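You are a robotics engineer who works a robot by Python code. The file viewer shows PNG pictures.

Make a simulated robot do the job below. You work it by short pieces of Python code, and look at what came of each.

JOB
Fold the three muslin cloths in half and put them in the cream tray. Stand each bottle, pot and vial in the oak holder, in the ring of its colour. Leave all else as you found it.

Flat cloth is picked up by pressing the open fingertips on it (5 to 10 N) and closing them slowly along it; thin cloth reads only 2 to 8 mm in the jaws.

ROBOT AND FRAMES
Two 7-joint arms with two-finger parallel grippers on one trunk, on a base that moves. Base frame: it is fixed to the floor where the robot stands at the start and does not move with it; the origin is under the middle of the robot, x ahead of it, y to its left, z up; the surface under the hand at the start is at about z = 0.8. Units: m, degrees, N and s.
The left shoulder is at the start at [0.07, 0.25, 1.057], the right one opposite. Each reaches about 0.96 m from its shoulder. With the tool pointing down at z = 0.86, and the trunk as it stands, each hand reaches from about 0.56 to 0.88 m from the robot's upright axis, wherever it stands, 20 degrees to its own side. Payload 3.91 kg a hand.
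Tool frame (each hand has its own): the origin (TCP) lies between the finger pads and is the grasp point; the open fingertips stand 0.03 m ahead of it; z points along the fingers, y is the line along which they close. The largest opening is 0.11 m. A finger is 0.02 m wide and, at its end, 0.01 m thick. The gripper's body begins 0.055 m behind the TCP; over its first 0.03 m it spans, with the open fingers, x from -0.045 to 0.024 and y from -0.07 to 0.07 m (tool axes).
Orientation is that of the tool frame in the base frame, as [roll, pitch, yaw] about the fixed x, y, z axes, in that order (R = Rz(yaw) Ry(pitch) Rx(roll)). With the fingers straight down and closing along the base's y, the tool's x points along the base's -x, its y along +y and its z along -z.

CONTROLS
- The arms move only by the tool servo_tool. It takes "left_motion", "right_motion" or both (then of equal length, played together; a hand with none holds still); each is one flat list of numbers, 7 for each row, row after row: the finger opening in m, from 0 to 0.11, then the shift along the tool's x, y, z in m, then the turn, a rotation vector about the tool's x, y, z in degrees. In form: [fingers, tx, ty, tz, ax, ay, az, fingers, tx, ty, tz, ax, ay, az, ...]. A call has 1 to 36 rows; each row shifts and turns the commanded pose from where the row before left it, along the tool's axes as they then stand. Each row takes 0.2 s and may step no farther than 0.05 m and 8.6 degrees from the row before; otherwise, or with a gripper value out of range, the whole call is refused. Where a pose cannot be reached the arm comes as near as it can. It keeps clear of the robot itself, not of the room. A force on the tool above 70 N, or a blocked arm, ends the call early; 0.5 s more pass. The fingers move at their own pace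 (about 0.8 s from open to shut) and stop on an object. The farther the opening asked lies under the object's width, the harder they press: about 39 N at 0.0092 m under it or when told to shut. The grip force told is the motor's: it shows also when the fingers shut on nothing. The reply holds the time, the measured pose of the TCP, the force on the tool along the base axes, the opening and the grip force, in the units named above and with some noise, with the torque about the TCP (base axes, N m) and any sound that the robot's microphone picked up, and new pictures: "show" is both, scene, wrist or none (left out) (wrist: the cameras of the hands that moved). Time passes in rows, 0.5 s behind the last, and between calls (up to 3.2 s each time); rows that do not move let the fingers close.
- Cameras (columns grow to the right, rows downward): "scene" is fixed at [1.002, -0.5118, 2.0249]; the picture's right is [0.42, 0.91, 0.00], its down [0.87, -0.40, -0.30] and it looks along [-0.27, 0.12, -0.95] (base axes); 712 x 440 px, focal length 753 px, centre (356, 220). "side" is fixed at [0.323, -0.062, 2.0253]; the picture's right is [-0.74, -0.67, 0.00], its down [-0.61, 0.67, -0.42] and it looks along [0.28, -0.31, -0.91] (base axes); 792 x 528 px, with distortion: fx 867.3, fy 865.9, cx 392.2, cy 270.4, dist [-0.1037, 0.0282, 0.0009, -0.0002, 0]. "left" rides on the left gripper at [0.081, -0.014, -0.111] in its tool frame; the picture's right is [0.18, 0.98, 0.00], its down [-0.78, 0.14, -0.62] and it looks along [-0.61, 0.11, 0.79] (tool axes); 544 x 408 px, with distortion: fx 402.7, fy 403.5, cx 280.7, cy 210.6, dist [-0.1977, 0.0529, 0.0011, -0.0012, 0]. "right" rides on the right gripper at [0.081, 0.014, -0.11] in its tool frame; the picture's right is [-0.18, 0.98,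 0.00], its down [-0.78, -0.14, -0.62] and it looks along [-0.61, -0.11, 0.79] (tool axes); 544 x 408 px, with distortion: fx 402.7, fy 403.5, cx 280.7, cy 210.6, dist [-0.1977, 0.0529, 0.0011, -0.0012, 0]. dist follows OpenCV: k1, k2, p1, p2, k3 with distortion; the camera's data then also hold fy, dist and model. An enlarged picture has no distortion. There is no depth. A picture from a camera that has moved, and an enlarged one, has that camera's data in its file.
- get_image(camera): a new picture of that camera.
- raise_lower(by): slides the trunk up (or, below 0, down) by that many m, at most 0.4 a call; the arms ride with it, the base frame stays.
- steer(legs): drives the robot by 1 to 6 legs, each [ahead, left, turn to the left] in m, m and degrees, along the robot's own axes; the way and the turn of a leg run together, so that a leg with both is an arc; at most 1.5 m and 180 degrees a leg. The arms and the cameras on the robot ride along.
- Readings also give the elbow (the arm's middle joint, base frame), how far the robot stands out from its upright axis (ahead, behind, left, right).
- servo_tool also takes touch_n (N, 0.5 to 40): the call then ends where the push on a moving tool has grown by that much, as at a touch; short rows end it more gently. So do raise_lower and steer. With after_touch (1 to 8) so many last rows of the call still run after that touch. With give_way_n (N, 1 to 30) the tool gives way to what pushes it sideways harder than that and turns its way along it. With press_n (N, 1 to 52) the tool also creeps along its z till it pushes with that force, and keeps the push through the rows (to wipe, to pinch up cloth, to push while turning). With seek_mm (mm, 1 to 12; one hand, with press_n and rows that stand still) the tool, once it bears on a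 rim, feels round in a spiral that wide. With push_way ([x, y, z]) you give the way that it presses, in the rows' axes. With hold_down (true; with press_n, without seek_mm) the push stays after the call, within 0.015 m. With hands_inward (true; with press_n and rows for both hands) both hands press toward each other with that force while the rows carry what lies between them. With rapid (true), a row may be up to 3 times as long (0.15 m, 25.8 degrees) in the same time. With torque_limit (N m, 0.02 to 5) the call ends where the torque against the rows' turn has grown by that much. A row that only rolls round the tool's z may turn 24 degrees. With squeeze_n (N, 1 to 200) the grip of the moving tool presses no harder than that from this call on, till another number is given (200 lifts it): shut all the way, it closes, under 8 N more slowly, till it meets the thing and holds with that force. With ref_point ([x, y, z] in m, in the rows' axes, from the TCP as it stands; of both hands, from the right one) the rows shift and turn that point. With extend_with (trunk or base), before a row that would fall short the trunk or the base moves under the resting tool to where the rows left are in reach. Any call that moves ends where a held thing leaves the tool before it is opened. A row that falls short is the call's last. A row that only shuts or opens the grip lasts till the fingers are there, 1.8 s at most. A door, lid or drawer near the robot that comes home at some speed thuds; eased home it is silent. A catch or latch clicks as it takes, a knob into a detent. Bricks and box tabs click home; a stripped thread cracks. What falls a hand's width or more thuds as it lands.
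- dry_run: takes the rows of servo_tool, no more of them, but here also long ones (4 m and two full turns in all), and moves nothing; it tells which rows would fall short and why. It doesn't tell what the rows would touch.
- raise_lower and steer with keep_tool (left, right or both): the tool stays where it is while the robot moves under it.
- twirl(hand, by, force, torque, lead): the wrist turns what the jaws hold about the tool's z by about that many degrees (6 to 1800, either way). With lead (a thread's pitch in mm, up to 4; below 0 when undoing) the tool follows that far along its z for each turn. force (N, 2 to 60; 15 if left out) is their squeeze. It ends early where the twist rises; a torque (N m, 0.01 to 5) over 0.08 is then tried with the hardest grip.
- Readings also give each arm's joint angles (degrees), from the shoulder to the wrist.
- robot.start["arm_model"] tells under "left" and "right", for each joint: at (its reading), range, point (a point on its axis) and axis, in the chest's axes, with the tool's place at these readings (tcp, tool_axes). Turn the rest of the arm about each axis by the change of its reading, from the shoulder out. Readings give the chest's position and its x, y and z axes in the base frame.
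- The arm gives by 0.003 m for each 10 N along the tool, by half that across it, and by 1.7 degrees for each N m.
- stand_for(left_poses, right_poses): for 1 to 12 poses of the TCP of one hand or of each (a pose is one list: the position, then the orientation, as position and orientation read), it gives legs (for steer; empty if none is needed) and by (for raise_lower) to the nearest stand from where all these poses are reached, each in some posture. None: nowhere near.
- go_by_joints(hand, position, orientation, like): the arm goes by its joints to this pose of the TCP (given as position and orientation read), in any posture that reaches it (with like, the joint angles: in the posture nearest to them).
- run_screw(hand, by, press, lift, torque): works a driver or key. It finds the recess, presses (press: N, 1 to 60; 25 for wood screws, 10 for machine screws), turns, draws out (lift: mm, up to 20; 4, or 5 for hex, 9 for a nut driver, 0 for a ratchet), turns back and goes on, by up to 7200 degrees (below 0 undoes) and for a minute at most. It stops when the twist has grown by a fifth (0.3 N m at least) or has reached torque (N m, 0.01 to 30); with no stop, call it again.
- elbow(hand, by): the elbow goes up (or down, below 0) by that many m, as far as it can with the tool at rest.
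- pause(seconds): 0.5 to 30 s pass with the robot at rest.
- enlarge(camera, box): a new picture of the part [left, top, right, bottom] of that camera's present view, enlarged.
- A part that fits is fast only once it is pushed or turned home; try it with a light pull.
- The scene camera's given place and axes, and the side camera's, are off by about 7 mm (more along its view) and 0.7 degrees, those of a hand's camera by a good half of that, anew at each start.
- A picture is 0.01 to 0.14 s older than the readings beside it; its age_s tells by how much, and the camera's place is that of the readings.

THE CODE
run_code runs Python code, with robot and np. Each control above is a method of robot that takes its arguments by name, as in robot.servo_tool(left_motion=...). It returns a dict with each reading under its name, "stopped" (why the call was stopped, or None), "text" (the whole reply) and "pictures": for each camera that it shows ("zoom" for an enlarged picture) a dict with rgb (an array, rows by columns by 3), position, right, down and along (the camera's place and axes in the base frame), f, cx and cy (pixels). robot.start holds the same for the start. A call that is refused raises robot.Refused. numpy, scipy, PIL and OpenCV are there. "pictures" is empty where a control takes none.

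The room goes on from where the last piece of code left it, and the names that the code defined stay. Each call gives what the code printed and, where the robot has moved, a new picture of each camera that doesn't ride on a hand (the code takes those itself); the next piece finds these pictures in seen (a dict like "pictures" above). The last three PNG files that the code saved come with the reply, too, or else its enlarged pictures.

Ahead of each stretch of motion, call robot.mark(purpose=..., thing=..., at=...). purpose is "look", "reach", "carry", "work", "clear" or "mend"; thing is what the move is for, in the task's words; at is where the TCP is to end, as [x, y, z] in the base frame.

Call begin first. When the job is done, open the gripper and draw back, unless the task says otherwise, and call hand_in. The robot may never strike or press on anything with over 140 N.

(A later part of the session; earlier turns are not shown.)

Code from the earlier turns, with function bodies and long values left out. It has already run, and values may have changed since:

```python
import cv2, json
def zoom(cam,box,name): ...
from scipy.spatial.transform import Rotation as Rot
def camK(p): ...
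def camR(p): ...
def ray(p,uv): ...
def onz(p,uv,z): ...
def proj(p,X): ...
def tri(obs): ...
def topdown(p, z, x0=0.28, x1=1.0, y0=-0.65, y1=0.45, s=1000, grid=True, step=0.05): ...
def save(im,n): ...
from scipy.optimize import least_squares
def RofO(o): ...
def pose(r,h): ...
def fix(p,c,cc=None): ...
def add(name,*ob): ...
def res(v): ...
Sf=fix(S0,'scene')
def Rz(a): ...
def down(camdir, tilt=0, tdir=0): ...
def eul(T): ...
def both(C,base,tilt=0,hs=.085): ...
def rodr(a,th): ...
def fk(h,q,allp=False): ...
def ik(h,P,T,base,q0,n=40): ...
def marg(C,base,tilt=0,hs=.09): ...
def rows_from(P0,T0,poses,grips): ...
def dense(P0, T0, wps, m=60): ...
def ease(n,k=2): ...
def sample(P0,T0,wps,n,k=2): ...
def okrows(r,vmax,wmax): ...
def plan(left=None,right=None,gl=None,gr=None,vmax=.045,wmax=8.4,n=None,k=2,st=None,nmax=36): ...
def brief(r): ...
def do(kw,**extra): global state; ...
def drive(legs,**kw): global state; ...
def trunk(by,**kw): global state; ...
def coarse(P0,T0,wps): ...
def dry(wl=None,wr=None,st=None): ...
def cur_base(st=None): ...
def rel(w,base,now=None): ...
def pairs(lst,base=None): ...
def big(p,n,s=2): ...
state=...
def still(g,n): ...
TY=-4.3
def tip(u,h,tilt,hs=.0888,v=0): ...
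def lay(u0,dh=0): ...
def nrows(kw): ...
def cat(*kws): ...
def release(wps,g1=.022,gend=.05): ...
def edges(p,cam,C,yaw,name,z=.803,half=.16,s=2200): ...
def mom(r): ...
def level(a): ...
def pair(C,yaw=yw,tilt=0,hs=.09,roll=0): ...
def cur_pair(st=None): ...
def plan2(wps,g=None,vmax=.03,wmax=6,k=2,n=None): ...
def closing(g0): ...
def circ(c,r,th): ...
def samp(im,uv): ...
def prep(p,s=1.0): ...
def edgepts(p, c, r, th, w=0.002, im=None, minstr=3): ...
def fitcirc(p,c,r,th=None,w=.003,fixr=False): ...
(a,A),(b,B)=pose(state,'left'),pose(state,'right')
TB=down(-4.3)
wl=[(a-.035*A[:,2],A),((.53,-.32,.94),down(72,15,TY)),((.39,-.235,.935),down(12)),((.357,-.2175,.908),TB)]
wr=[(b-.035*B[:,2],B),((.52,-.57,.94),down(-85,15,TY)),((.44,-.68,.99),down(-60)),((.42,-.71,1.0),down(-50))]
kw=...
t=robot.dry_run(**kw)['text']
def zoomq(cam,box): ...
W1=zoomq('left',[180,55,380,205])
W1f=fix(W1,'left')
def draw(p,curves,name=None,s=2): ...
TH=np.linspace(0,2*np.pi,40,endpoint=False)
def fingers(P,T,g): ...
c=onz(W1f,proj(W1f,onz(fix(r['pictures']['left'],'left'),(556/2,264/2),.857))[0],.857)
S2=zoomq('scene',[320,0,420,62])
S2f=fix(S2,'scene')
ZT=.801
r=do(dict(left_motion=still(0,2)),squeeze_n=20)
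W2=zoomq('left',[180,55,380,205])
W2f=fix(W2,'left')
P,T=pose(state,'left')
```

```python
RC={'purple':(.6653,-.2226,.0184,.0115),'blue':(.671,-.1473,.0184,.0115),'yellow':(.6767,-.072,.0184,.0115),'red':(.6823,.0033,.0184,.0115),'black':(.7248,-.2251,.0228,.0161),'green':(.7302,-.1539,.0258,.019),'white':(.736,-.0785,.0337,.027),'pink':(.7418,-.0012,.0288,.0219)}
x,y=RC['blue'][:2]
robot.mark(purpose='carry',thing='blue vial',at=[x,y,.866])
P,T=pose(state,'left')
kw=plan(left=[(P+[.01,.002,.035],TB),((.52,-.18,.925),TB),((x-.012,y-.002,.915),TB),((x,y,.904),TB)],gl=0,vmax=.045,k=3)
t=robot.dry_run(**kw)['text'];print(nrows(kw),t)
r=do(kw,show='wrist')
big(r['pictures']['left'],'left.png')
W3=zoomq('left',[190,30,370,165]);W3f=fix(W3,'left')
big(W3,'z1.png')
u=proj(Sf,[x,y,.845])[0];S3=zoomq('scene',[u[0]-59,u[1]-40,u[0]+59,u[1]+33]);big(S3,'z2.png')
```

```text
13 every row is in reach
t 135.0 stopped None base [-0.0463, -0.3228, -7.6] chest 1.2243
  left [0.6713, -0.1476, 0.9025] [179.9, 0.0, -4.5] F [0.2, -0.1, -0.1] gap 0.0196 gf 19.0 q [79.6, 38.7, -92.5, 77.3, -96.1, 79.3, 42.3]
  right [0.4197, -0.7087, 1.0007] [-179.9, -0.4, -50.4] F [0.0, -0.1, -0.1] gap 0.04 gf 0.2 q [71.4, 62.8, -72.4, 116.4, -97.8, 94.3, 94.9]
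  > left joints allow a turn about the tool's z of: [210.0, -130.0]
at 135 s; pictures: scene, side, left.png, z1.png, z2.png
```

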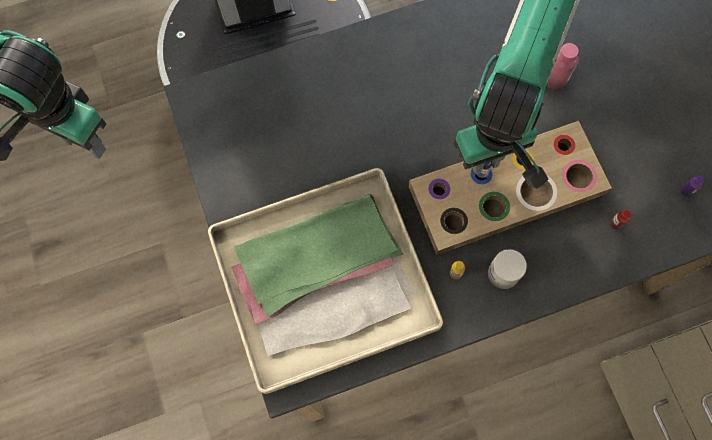

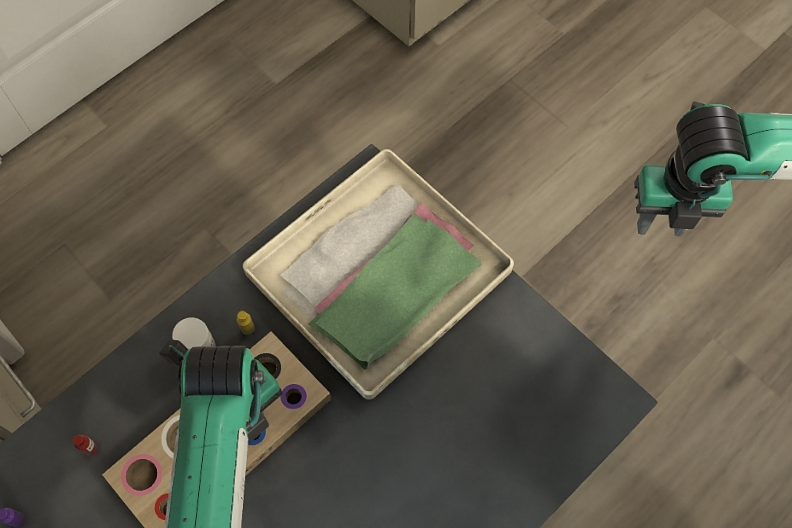

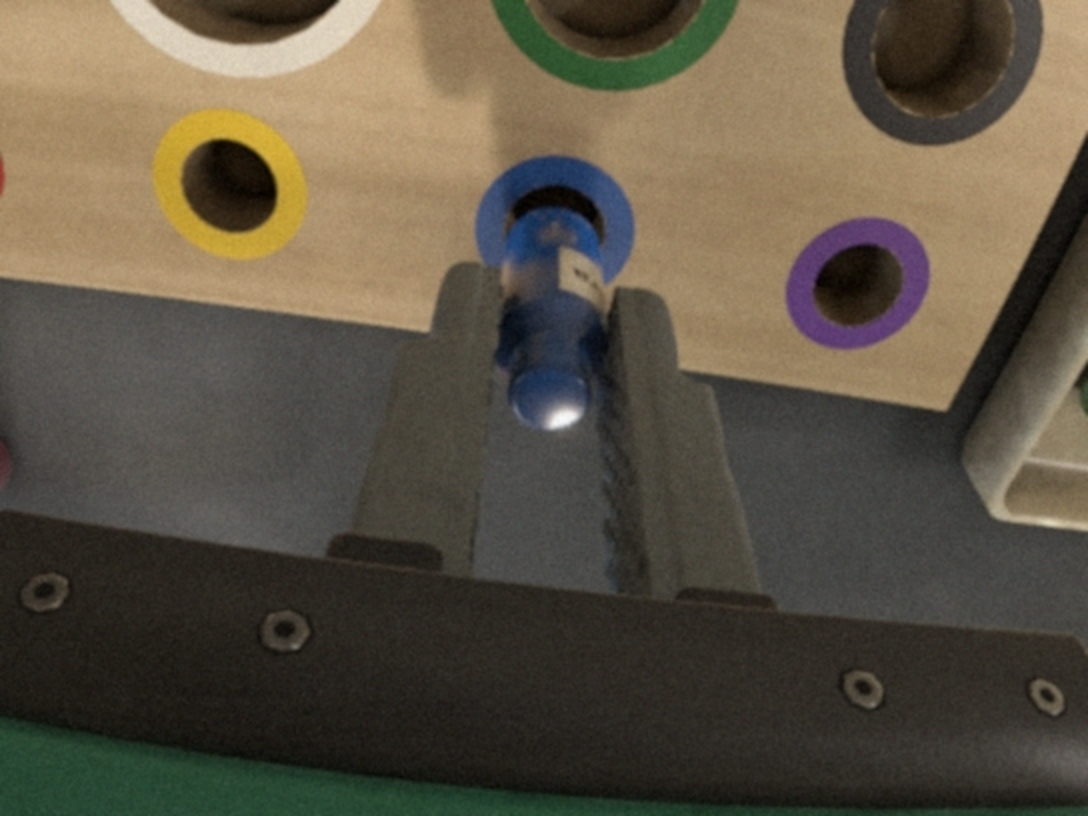

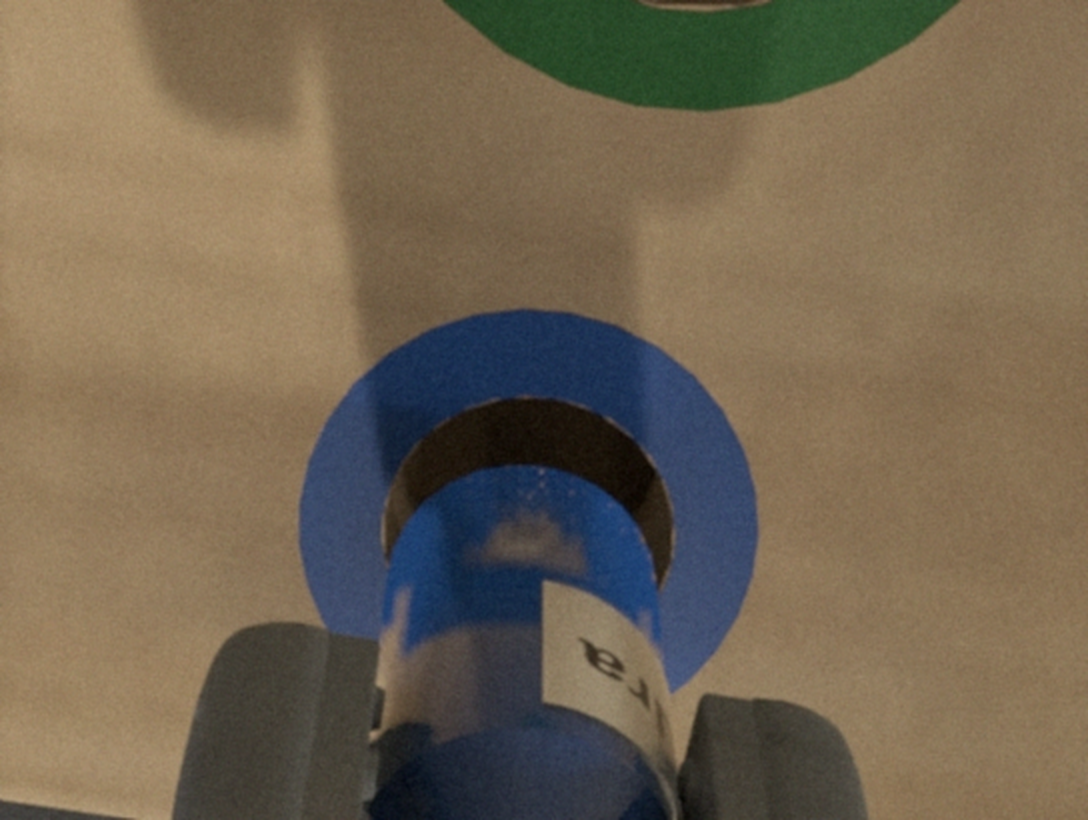

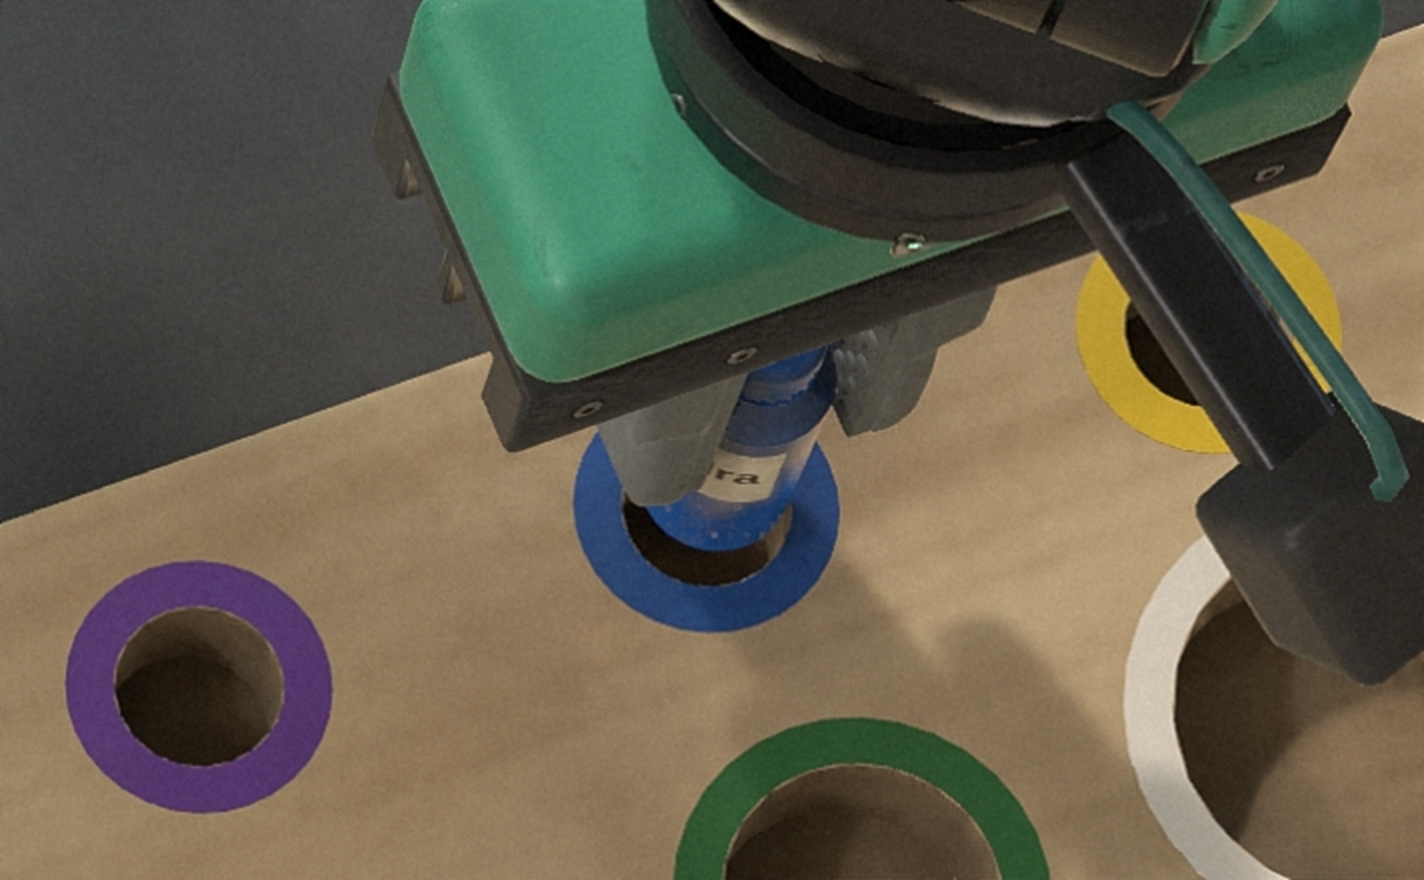

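```python
ZH=.837
def adj(p,v):
    Rm=camR(p);q=dict(p);q['position']=np.array(p['position'])+v[:3]
    q['right'],q['down'],q['along']=(Rot.from_rotvec(v[3:]).as_matrix()@Rm.T).T
    return q
def edge_uv(p,im,c,r,th,w,minstr=4):
    E=edgepts(p,c,r,th,w,im,minstr)
    if len(E)==0: return np.zeros((0,2))
    return proj(p,np.c_[E,np.full(len(E),c[2])])
def backz(p,uv,z):
    K,D=camK(p)
    n=cv2.undistortPointsIter(np.array(uv,float).reshape(-1,1,2),K,D,None,None,(3,50,1e-10))[:,0]
    d=np.c_[n,np.ones(len(n))]@camR(p);o=np.array(p['position'])
    return o+d*((z-o[2])/d[:,2])[:,None]
def campose(pics,v0=None,names=None,verbose=True):
    v=np.array([0,0,.004,0,0,0.]) if v0 is None else v0.copy()
    ims=[prep(p,.8) for p in pics];th=np.linspace(0,2*np.pi,48,endpoint=False)
    for w,fs in ((.004,.001),(.003,.0004),(.0015,.0002),(.001,.00015)):
        ob=[]
        for p,im in zip(pics,ims):
            q=adj(p,v)
            for k,(x,y,ro,ri) in RC.items():
                if names and k not in names: continue
                uv=edge_uv(q,im,(x,y,ZH),ro,th,w,8)
                if len(uv)>5: ob.append((p,uv,x,y,ro,k))
        def f(v):
            out=[]
            for p,uv,x,y,ro,k in ob:
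                X=backz(adj(p,v),uv,ZH);out.append(np.hypot(X[:,0]-x,X[:,1]-y)-ro)
            return np.concatenate(out+[v[3:]*.01])
        s=least_squares(f,v,loss='cauchy',f_scale=fs,x_scale=.001);v=s.x
    if verbose: print('campose',np.round(v[:3]*1000,1),np.round(np.degrees(v[3:]),2),'inl',int((abs(s.fun)<.0003).sum()),'of',len(s.fun),'med %.2f mm'%(1000*np.median(abs(s.fun))))
    return v
Lf=fix(r['pictures']['left'],'left')
v=campose([Lf,W3f])
Wq=adj(W3f,v);Sq=fix(S3,'scene')
def footfit(views,c0,rad,prior_z=None,fitr=False):
    # views: (pic, heading of the visible arc, half-width in degrees)
    c=np.array(c0,float);ims=[prep(p,1.0) for p,_,_ in views]
    for w in (.0025,.0012,.0008):
        ob=[(p,edge_uv(p,im,c,rad,np.radians(a+np.linspace(-hw,hw,40)),w,2)) for (p,a,hw),im in zip(views,ims)]
        def f(u):
            out=[np.hypot(*(backz(p,uv,u[2])[:,:2]-u[:2]).T)-(u[3] if fitr else rad) for p,uv in ob if len(uv)]
            return np.concatenate(out+[[(u[2]-(prior_z if prior_z else u[2]))*.15]])
        s=least_squares(f,[*c,rad],loss='cauchy',f_scale=.00012,x_scale=.001);c=s.x[:3]
        if fitr: rad=s.x[3]
    print('foot',c,'r %.4f'%rad,'inl',int((abs(s.fun)<.0002).sum()),'of',len(s.fun),[len(o[1]) for o in ob])
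    return c,rad
P,T=pose(state,'left')
c0=P+v[:3]+[0,0,-.0614];print('expected',c0)
c,_=footfit([(Wq,-5,75),(Sq,-25,55)],c0,.0105)
c2,_=footfit([(Wq,-5,75),(Sq,-25,55)],c,.0105,fitr=True)
print('offset to ring mm',1000*(np.array(RC['blue'][:2])-c[:2]))
a=draw(Wq,[(circ(c,.0105,TH),(255,255,0)),(circ((x,y,ZH),.0184,TH),(255,0,0)),(circ((x,y,ZH),.0115,TH),(255,0,0))],'z1.png')
b=draw(Sq,[(circ(c,.0105,TH),(255,255,0)),(circ((x,y,ZH),.0184,TH),(255,0,0)),(circ((x,y,ZH),.0115,TH),(255,0,0))],'z2.png')
```

```text
campose [-2.   1.9  2.6] [-0.16 -0.04 -0.3 ] inl 187 of 196 med 0.09 mm
expected [ 0.6693 -0.1457  0.8437]
foot [ 0.6699 -0.1469  0.8447] r 0.0105 inl 76 of 81 [40, 40]
foot [ 0.67   -0.1469  0.8447] r 0.0104 inl 78 of 81 [40, 40]
offset to ring mm [ 1.0819 -0.4125]
at 135 s; pictures: z1.png, z2.png
```

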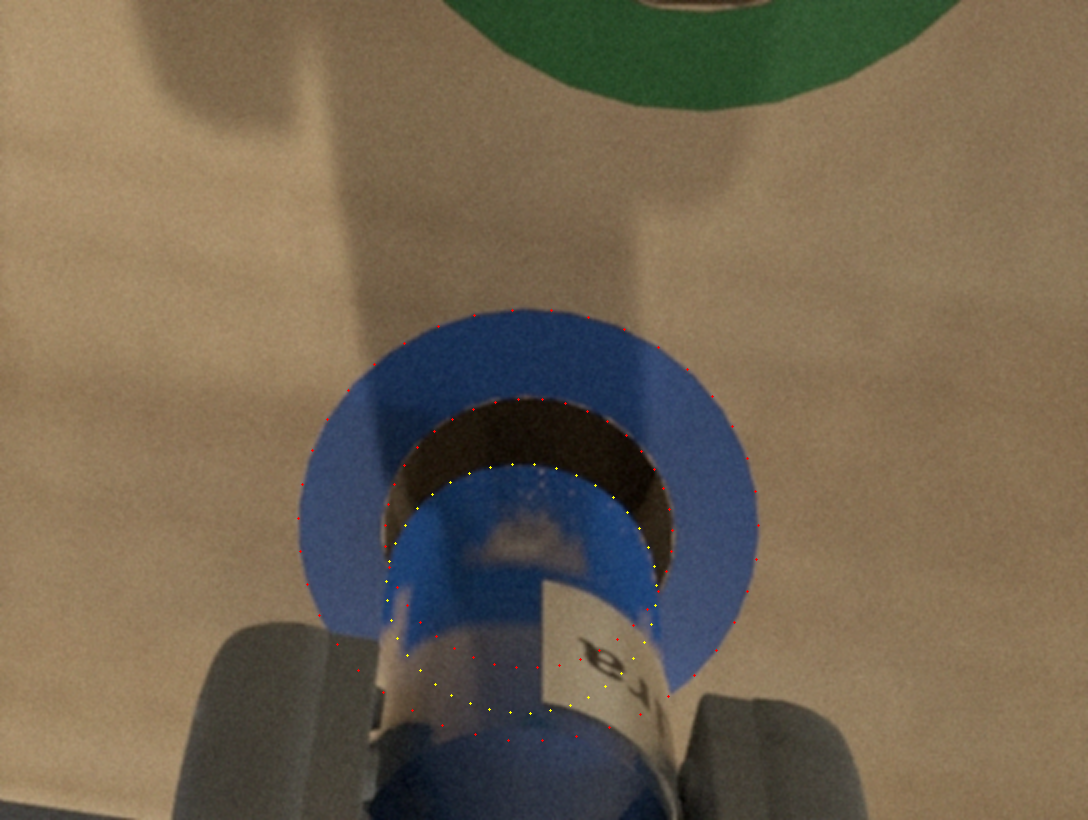

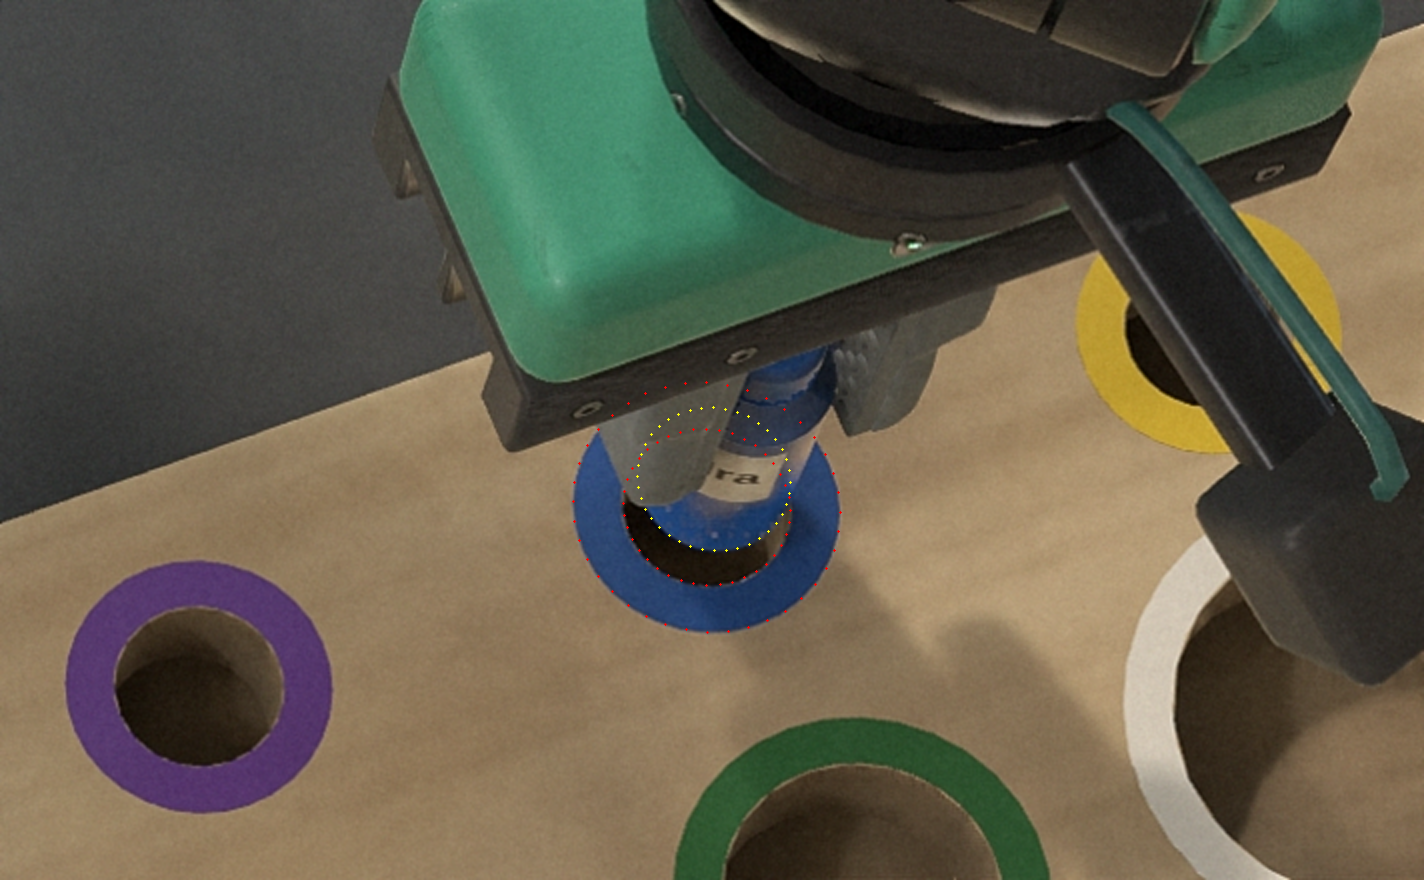

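```python
def insert(off,total,touch=4,first=.005):
    P,T=pose(state,'left');rows=[]
    steps=[np.array([off[0],off[1],-first*.4]),np.array([0,0,-first*.6])]
    rest=total-first;n=int(np.ceil(rest/.005));steps+=[np.array([0,0,-rest/n])]*n
    for s in steps: rows+=[0.]+[float(a) for a in T.T@s]+[0,0,0]
    r=do(dict(left_motion=rows),touch_n=touch)
    d=pose(state,'left')[0]-P;print('moved mm',np.round(1000*d,1));return r,d
r,d=insert(np.array(RC['blue'][:2])-c[:2],.037)
W4=zoomq('left',[190,70,370,205]);big(W4,'z1.png')
```

```text
t 137.3 stopped stopped in row 9 (left hand): the force on the tool changed by as much as was asked; the commanded pose now lies on the row's line, as far along as the tool got base [-0.0463, -0.3228, -7.6] chest 1.2242
  left [0.6719, -0.1476, 0.8759] [-180.0, 0.0, -4.5] F [0.0, -0.3, -0.1] gap 0.0196 gf 18.4 q [77.5, 37.9, -92.9, 75.5, -97.2, 77.1, 41.7]
  right [0.4197, -0.7087, 1.0006] [-179.9, -0.4, -50.4] F [0.2, -0.2, -0.1] gap 0.04 gf 0.2 q [71.4, 62.8, -72.4, 116.3, -97.8, 94.3, 94.9]
  > left joints allow a turn about the tool's z of: [210.0, -130.0]
  > stopped in row 9 (left hand): the force on the tool changed by as much as was asked; the commanded pose now lies on the row's line, as far along as the tool got
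moved mm [  0.6   0.  -26.6]
at 137 s; pictures: scene, side, z1.png
```

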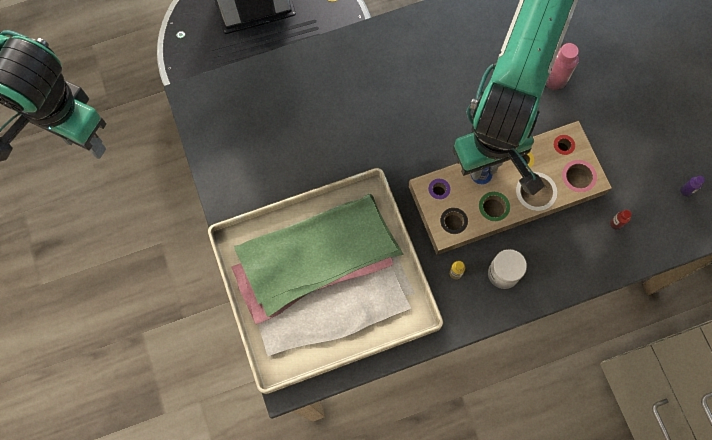

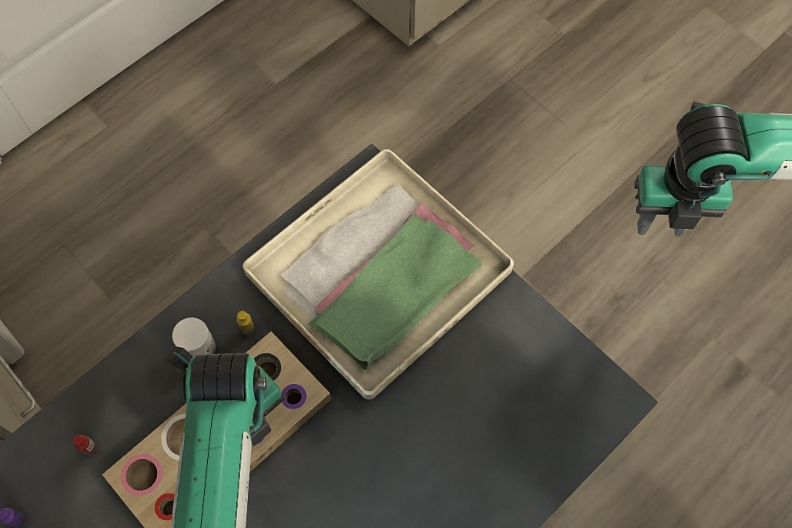

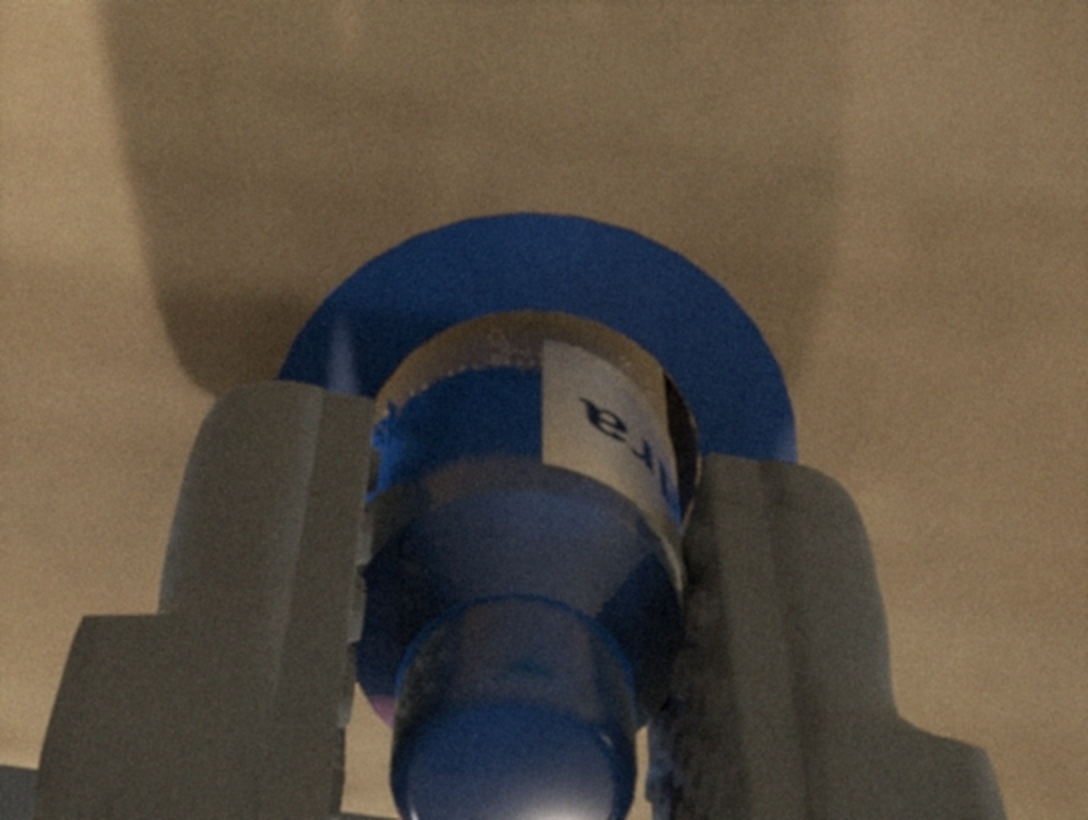

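```python
BN=(.02,-.17,-22,1.225)
for n,p in {'yel':(.8,-.2555,.862),'pot':(.833,-.184,.865),'red':(.835,.026,.862),'pur':(.833,.164,.862),'blk':(.645,.352,.88),'grn':(.749,.347,.89),'pnk':(.556,.062,.895),'pnk hi':(.6,.05,.99),'rpur':(.665,-.2226,.876),'rpink':(.742,0,.9)}.items():
    q,e,m,el=ik('left',p,TB,BN,state['left_joint angles']);print(n,round(e,4),round(m),np.round(q),np.round(el,2))
robot.mark(purpose='clear',thing='blue vial',at=[.672,-.148,.93])
P,T=pose(state,'left')
r=do(cat(dict(left_motion=still(.034,1)),plan(left=[(P+[0,0,.06],TB)],gl=.034,vmax=.03,k=1)),show='wrist')
big(r['pictures']['left'],'left.png')
```

```text
yel 0.0 41 [ 80.  22. -99.  53. -90.  74.  49.] [0.57 0.02 1.15]
pot 0.0 41 [ 80.  28. -99.  52. -89.  74.  42.] [0.57 0.06 1.16]
red 0.0 43 [ 78.  50. -97.  63. -90.  72.  31.] [0.53 0.21 1.16]
pur 0.0 43 [ 75.  60. -94.  60. -88.  72.  17.] [0.5  0.27 1.17]
blk 0.0 52 [ 48.  95. -76.  88. -85.  63.  10.] [0.32 0.41 1.24]
grn 0.0 44 [ 70.  81. -89.  67. -86.  71.   3.] [0.4  0.37 1.2 ]
pnk 0.0 21 [  69.   82.  -91.  123. -105.   73.   61.] [0.39 0.38 1.2 ]
pnk hi 0.0 24 [  94.   79. -102.  120.  -93.   83.   58.] [0.41 0.37 1.23]
rpur 0.0 41 [  82.   36. -102.   90.  -97.   74.   73.] [0.57 0.12 1.17]
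rpink 0.0 41 [ 82.  60. -99.  89. -94.  74.  48.] [0.5  0.27 1.19]
t 138.8 stopped None base [-0.0463, -0.3228, -7.6] chest 1.2242
  left [0.6729, -0.1476, 0.9356] [-179.9, 0.0, -4.0] F [0.0, 0.2, -0.2] gap 0.0336 gf 0.1 q [81.8, 39.3, -91.1, 78.5, -95.2, 82.4, 43.0]
  right [0.4197, -0.7088, 1.0006] [-179.9, -0.4, -50.4] F [0.1, -0.1, -0.2] gap 0.04 gf 0.0 q [71.4, 62.8, -72.4, 116.3, -97.8, 94.3, 94.9]
  > left joints allow a turn about the tool's z of: [210.0, -130.0]
at 139 s; pictures: scene, side, left.png
```

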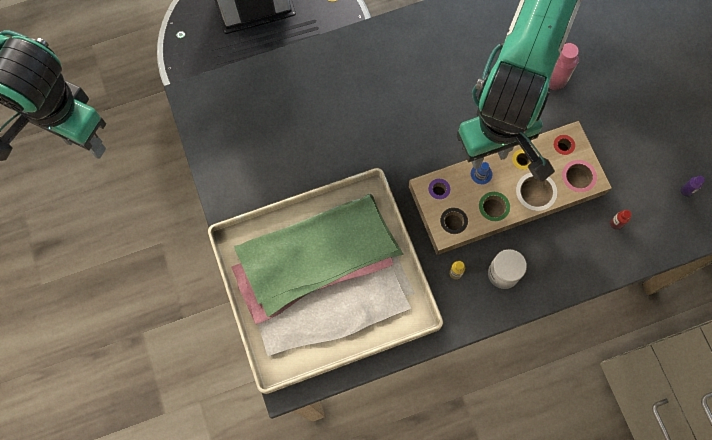

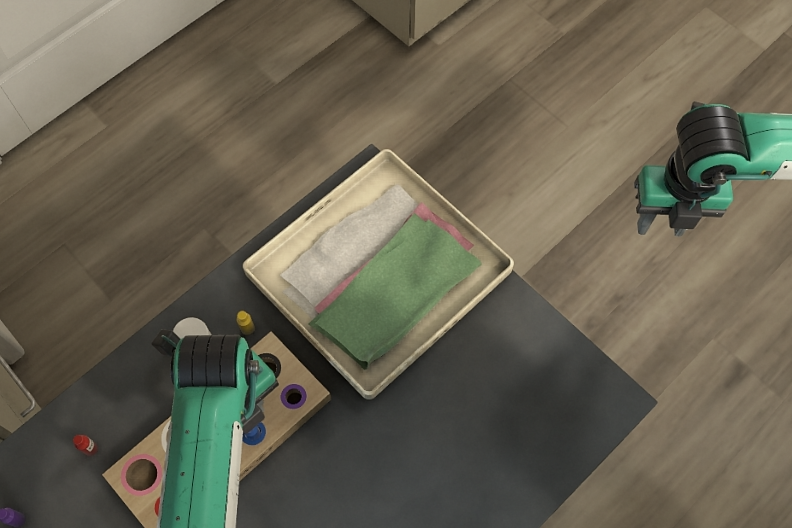

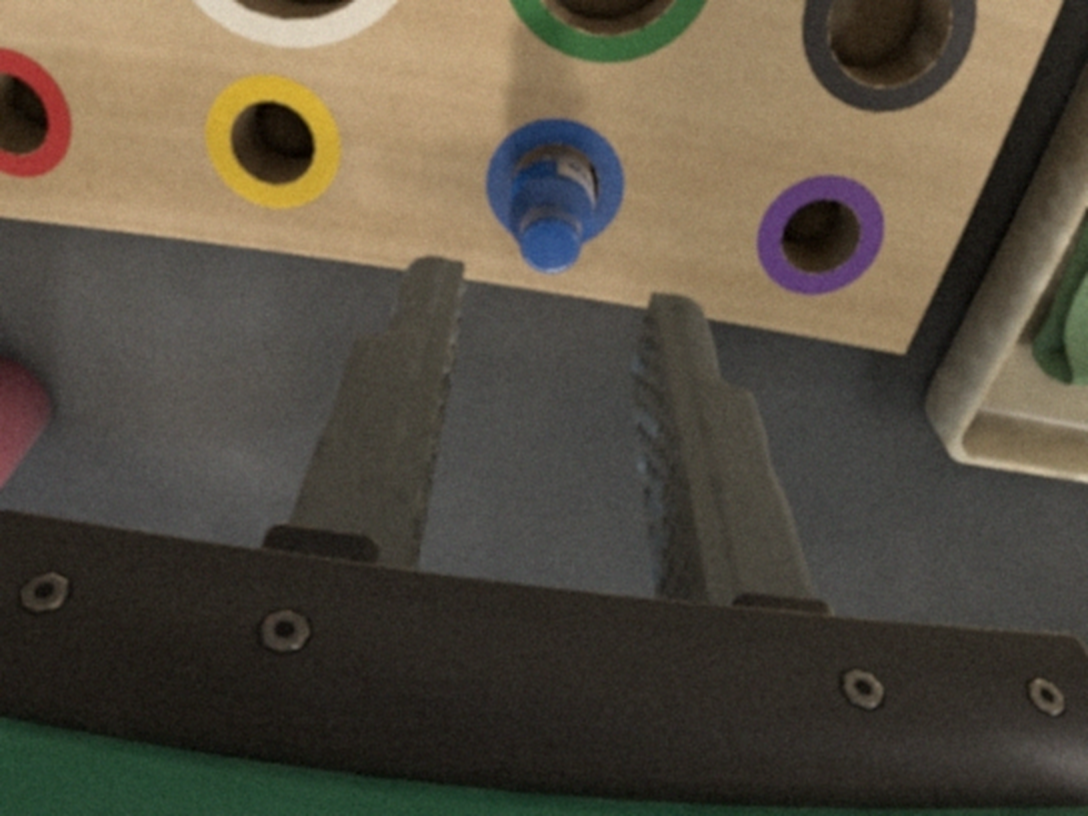

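```python
robot.mark(purpose='reach',thing='yellow vial',at=[.8,-.256,.862])
drive([[.025,.165,-14.4]])
def hull_sil(p,c,prof):
    # outline points (3D) and picture normals of a solid of revolution; prof: list of sections [(z0,r0,z1,r1)]
    th=np.linspace(0,2*np.pi,90,endpoint=False);polys=[]
    for z0,r0,z1,r1 in prof:
        uv=proj(p,np.vstack([circ((c[0],c[1],c[2]+z0),r0,th),circ((c[0],c[1],c[2]+z1),r1,th)]))
        polys.append(cv2.convexHull(uv.astype(np.float32))[:,0])
    return polys
def outline(polys,step=4):
    pts=[];ns=[]
    for i,h in enumerate(polys):
        hh=np.vstack([h,h[:1]]).astype(float);s=np.r_[0,np.cumsum(np.linalg.norm(np.diff(hh,axis=0),axis=1))]
        u=np.arange(0,s[-1],step);f=lambda a:np.stack([np.interp(a%s[-1],s,hh[:,0]),np.interp(a%s[-1],s,hh[:,1])],1)
        q=f(u);t=f(u+1.5)-f(u-1.5);t/=np.linalg.norm(t,axis=1)[:,None];n=np.c_[t[:,1],-t[:,0]]
        for a,b in zip(q,n):
            if all(cv2.pointPolygonTest(g,(float(a[0]),float(a[1])),True)<-1 for j,g in enumerate(polys) if j!=i): pts.append(a);ns.append(b)
    return np.array(pts),np.array(ns)
def silfit(p,c0,prof,rng=.005,name=None):
    im=prep(p,1.2);c=np.array(c0,float)
    q,n=outline(hull_sil(p,c,prof))
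    def score(c):
        q,n=outline(hull_sil(p,c,prof),5)
        g=np.linalg.norm(samp(im,q+1.5*n)-samp(im,q-1.5*n),axis=1)
        return np.sqrt(g).mean()
    for st,k in((.001,int(rng/.001)),(.00025,3)):
        best=max(((score(c+[i*st,j*st,0]),i,j) for i in range(-k,k+1) for j in range(-k,k+1)))
        c=c+[best[1]*st,best[2]*st,0]
    if name:
        img=cv2.resize(p['rgb'],None,fx=2,fy=2,interpolation=cv2.INTER_CUBIC)
        for a in outline(hull_sil(p,c,prof),6)[0]: cv2.circle(img,(int(a[0]*2),int(a[1]*2)),1,(0,255,255),-1)
        save(img,name)
    print('silfit',c,'score %.2f'%best[0]);return c
VIAL=[(0,.0105,.040,.0105),(.044,.0068,.0565,.0068)]
def goto(wps,g,vmax=.045,k=3,**ex):
    kw=plan(left=[(p,TB) for p in wps],gl=g,vmax=vmax,k=k)
    t=robot.dry_run(**kw)['text']
    if not t.startswith('every'): print('NOT RUN',t);return None
    return do(kw,**ex)
def brief(r):
    print('t',r['clock'],'stopped',r['stopped'],'base',r['robot x, y, heading'])
    h='left';print(' ',h,r[h+'_position'],r[h+'_orientation'],'F',r[h+'_contact_force'],'gap',r[h+'_finger_gap'],'gf',r[h+'_grip_force'],'q',r[h+'_joint angles'])
    known=('clock','left_','right_','trunk travel','robot x','stands out','chest ','left joints','right joints','stopped')
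    for l in r['text'].split('\n'):
        if not l.startswith(known): print('  >',l)
r=goto([(.798,-.25,.925),(.801,-.2565,.908)],.036,k=2)
W=fix(zoomq('left',[180,45,380,195]),'left')
cy=silfit(W,(.801,-.2565,ZT),VIAL,name='z1.png')
```

```text
t 140.7 stopped None base [0.0194, -0.1702, -22.1] chest 1.2245
  left [0.7599, -0.1777, 0.9354] [180.0, 0.0, -18.3] F [0.2, -0.1, -0.3] gap 0.0336 gf 0.0 q [81.8, 39.2, -91.1, 78.5, -95.2, 82.5, 43.1]
  right [0.3758, -0.658, 1.0007] [-179.9, -0.4, -64.8] F [0.0, -0.1, -0.3] gap 0.04 gf 0.1 q [71.4, 62.8, -72.4, 116.3, -97.8, 94.3, 94.9]
t 142.7 stopped None base [0.0194, -0.1702, -22.1]
  left [0.801, -0.2549, 0.9085] [179.9, 0.1, -4.4] F [0.2, 0.1, 0.1] gap 0.0368 gf 0.1 q [80.0, 24.8, -90.4, 57.9, -95.3, 81.0, 51.0]
silfit [ 0.8015 -0.2573  0.801 ] score 7.95
at 143 s; pictures: scene, side, z1.png
```

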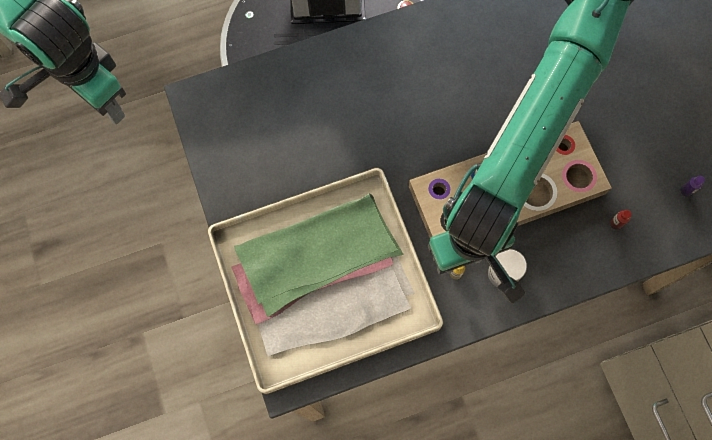

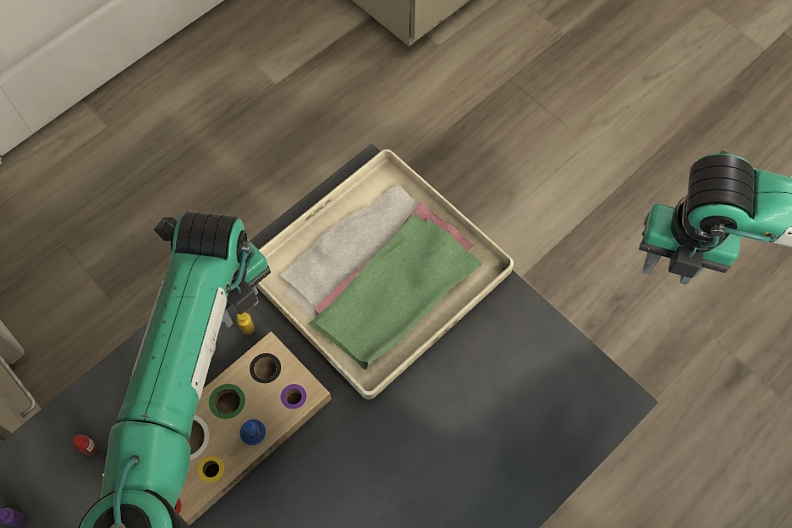

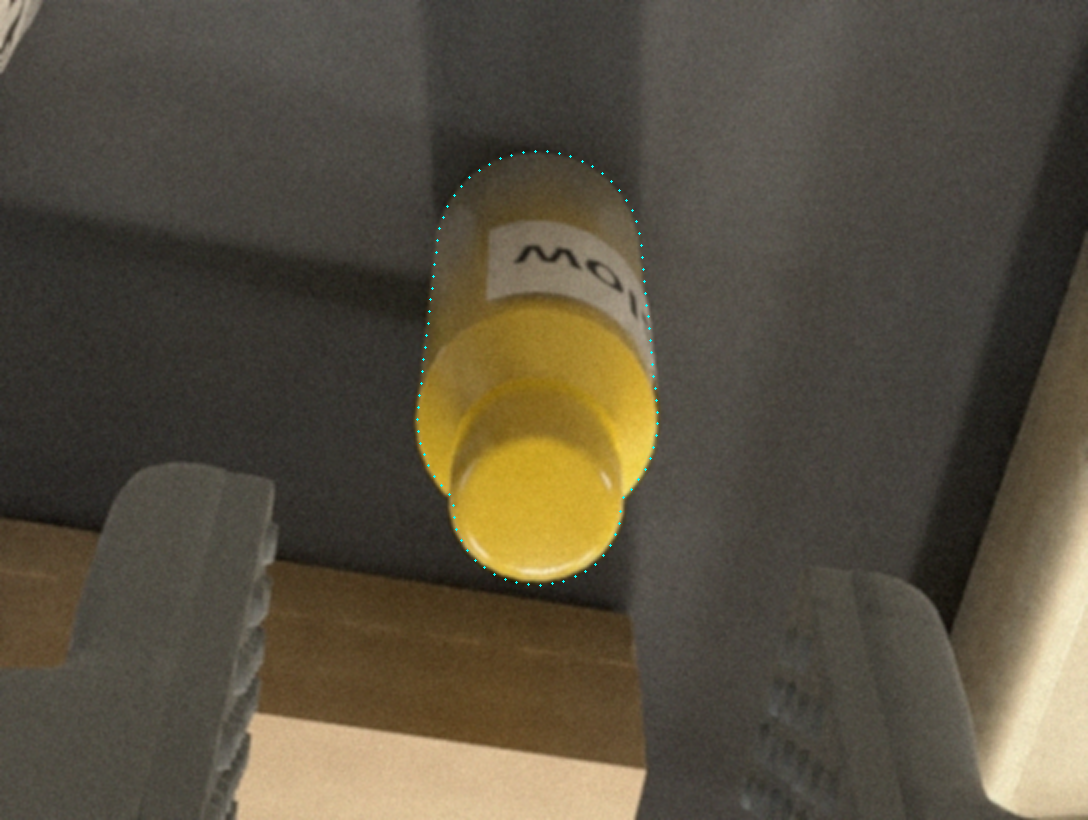

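```python
def pick(c,hgrip,gopen,sq=20):
    r=goto([(c[0],c[1]+.0008,ZT+hgrip+.03)],gopen,vmax=.02,k=1)
    if r is None or r['stopped']: return None
    r=do(dict(left_motion=still(0,2)),squeeze_n=sq)
    return pose(r,'left')[0][2]-ZT
def carry(name,drop,zc,via=(),toff=(.0018,-.001)):
    x,y=np.array(RC[name][:2])+toff;P,T=pose(state,'left')
    zt=ZT+.033+.008+drop;e=np.array([x,y,0])-P*[1,1,0];e/=np.linalg.norm(e)
    wps=[P+[0,0,min(.04,(zc+drop-P[2])*.6)],P*[1,1,0]+e*.025+[0,0,zc+drop]]+[(*p,zc+drop) for p in via]+[np.array([x,y,zc+drop])-e*.02,(x,y,zt)]
    return goto(wps,0,show='wrist')
def measure(name,drop,rad,r,vw=(-5,75),vs=(-30,50),names=None,fitr=False):
    x,y,ro,ri=RC[name];P,T=pose(state,'left')
    Lf=fix(r['pictures']['left'],'left');u=proj(Lf,[P[0],P[1],ZT+.036])[0];hw=max(90,int(ro*3400))
    top=max(0,u[1]-hw*.85);Wz=fix(zoomq('left',[u[0]-hw,top,u[0]+hw,top+hw*1.5]),'left')
    v=campose([Lf,Wz],np.array([-.002,.0015,.003,0,0,0]),names);Wq=adj(Wz,v)
    u=proj(Sf,[x,y,.845])[0];Sq=fix(zoomq('scene',[u[0]-59,u[1]-38,u[0]+59,u[1]+35]),'scene')
    c0=P+v[:3]+[.0004,-.0008,-drop+.0008];print('expected',c0)
    c,rr=footfit([(Wq,*vw),(Sq,*vs)],c0,rad,prior_z=c0[2],fitr=fitr)
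    off=np.array([x,y])-c[:2];print('offset mm',1000*off,'height mm %.1f'%(1000*(c[2]-ZH)))
    cur=[(circ(c,rr,TH),(0,255,255)),(circ((x,y,ZH),ro,TH),(255,0,0)),(circ((x,y,ZH),ri,TH),(255,0,0))]
    draw(Wq,cur,'z1.png');draw(Sq,cur,'z2.png')
    return c,off
drop=pick(cy,.027,.034);print(drop)
robot.mark(purpose='carry',thing='yellow vial',at=[*RC['yellow'][:2],.872])
r=carry('yellow',drop,.885)
c,off=measure('yellow',drop,.0105,r)
```

```text
t 144.0 stopped None base [0.0194, -0.1702, -22.1]
  left [0.8015, -0.2572, 0.8578] [-180.0, 0.1, -4.4] F [0.0, -0.2, -0.3] gap 0.0336 gf 0.0 q [76.3, 22.6, -91.2, 53.5, -96.5, 77.1, 49.2]
t 145.2 stopped None base [0.0194, -0.1702, -22.1]
  left [0.8012, -0.2576, 0.8577] [-179.6, -0.2, -4.4] F [0.0, -0.1, -0.2] gap 0.02 gf 17.8 q [76.4, 22.5, -91.4, 53.7, -96.9, 77.1, 49.6]
0.05669999999999997
t 148.6 stopped None base [0.0194, -0.1702, -22.1]
  left [0.678, -0.0733, 0.8982] [179.7, -0.1, -4.0] F [-0.1, -0.1, -0.2] gap 0.02 gf 17.8 q [76.9, 57.2, -92.5, 100.4, -99.6, 77.6, 62.2]
campose [-1.5  0.5  2.7] [-0.18  0.06 -0.3 ] inl 174 of 185 med 0.09 mm
expected [ 0.6769 -0.0736  0.845 ]
foot [ 0.6761 -0.0733  0.8448] r 0.0105 inl 80 of 81 [40, 40]
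offset mm [0.6283 1.2985] height mm 7.8
at 149 s; pictures: scene, side, z1.png, z2.png
```

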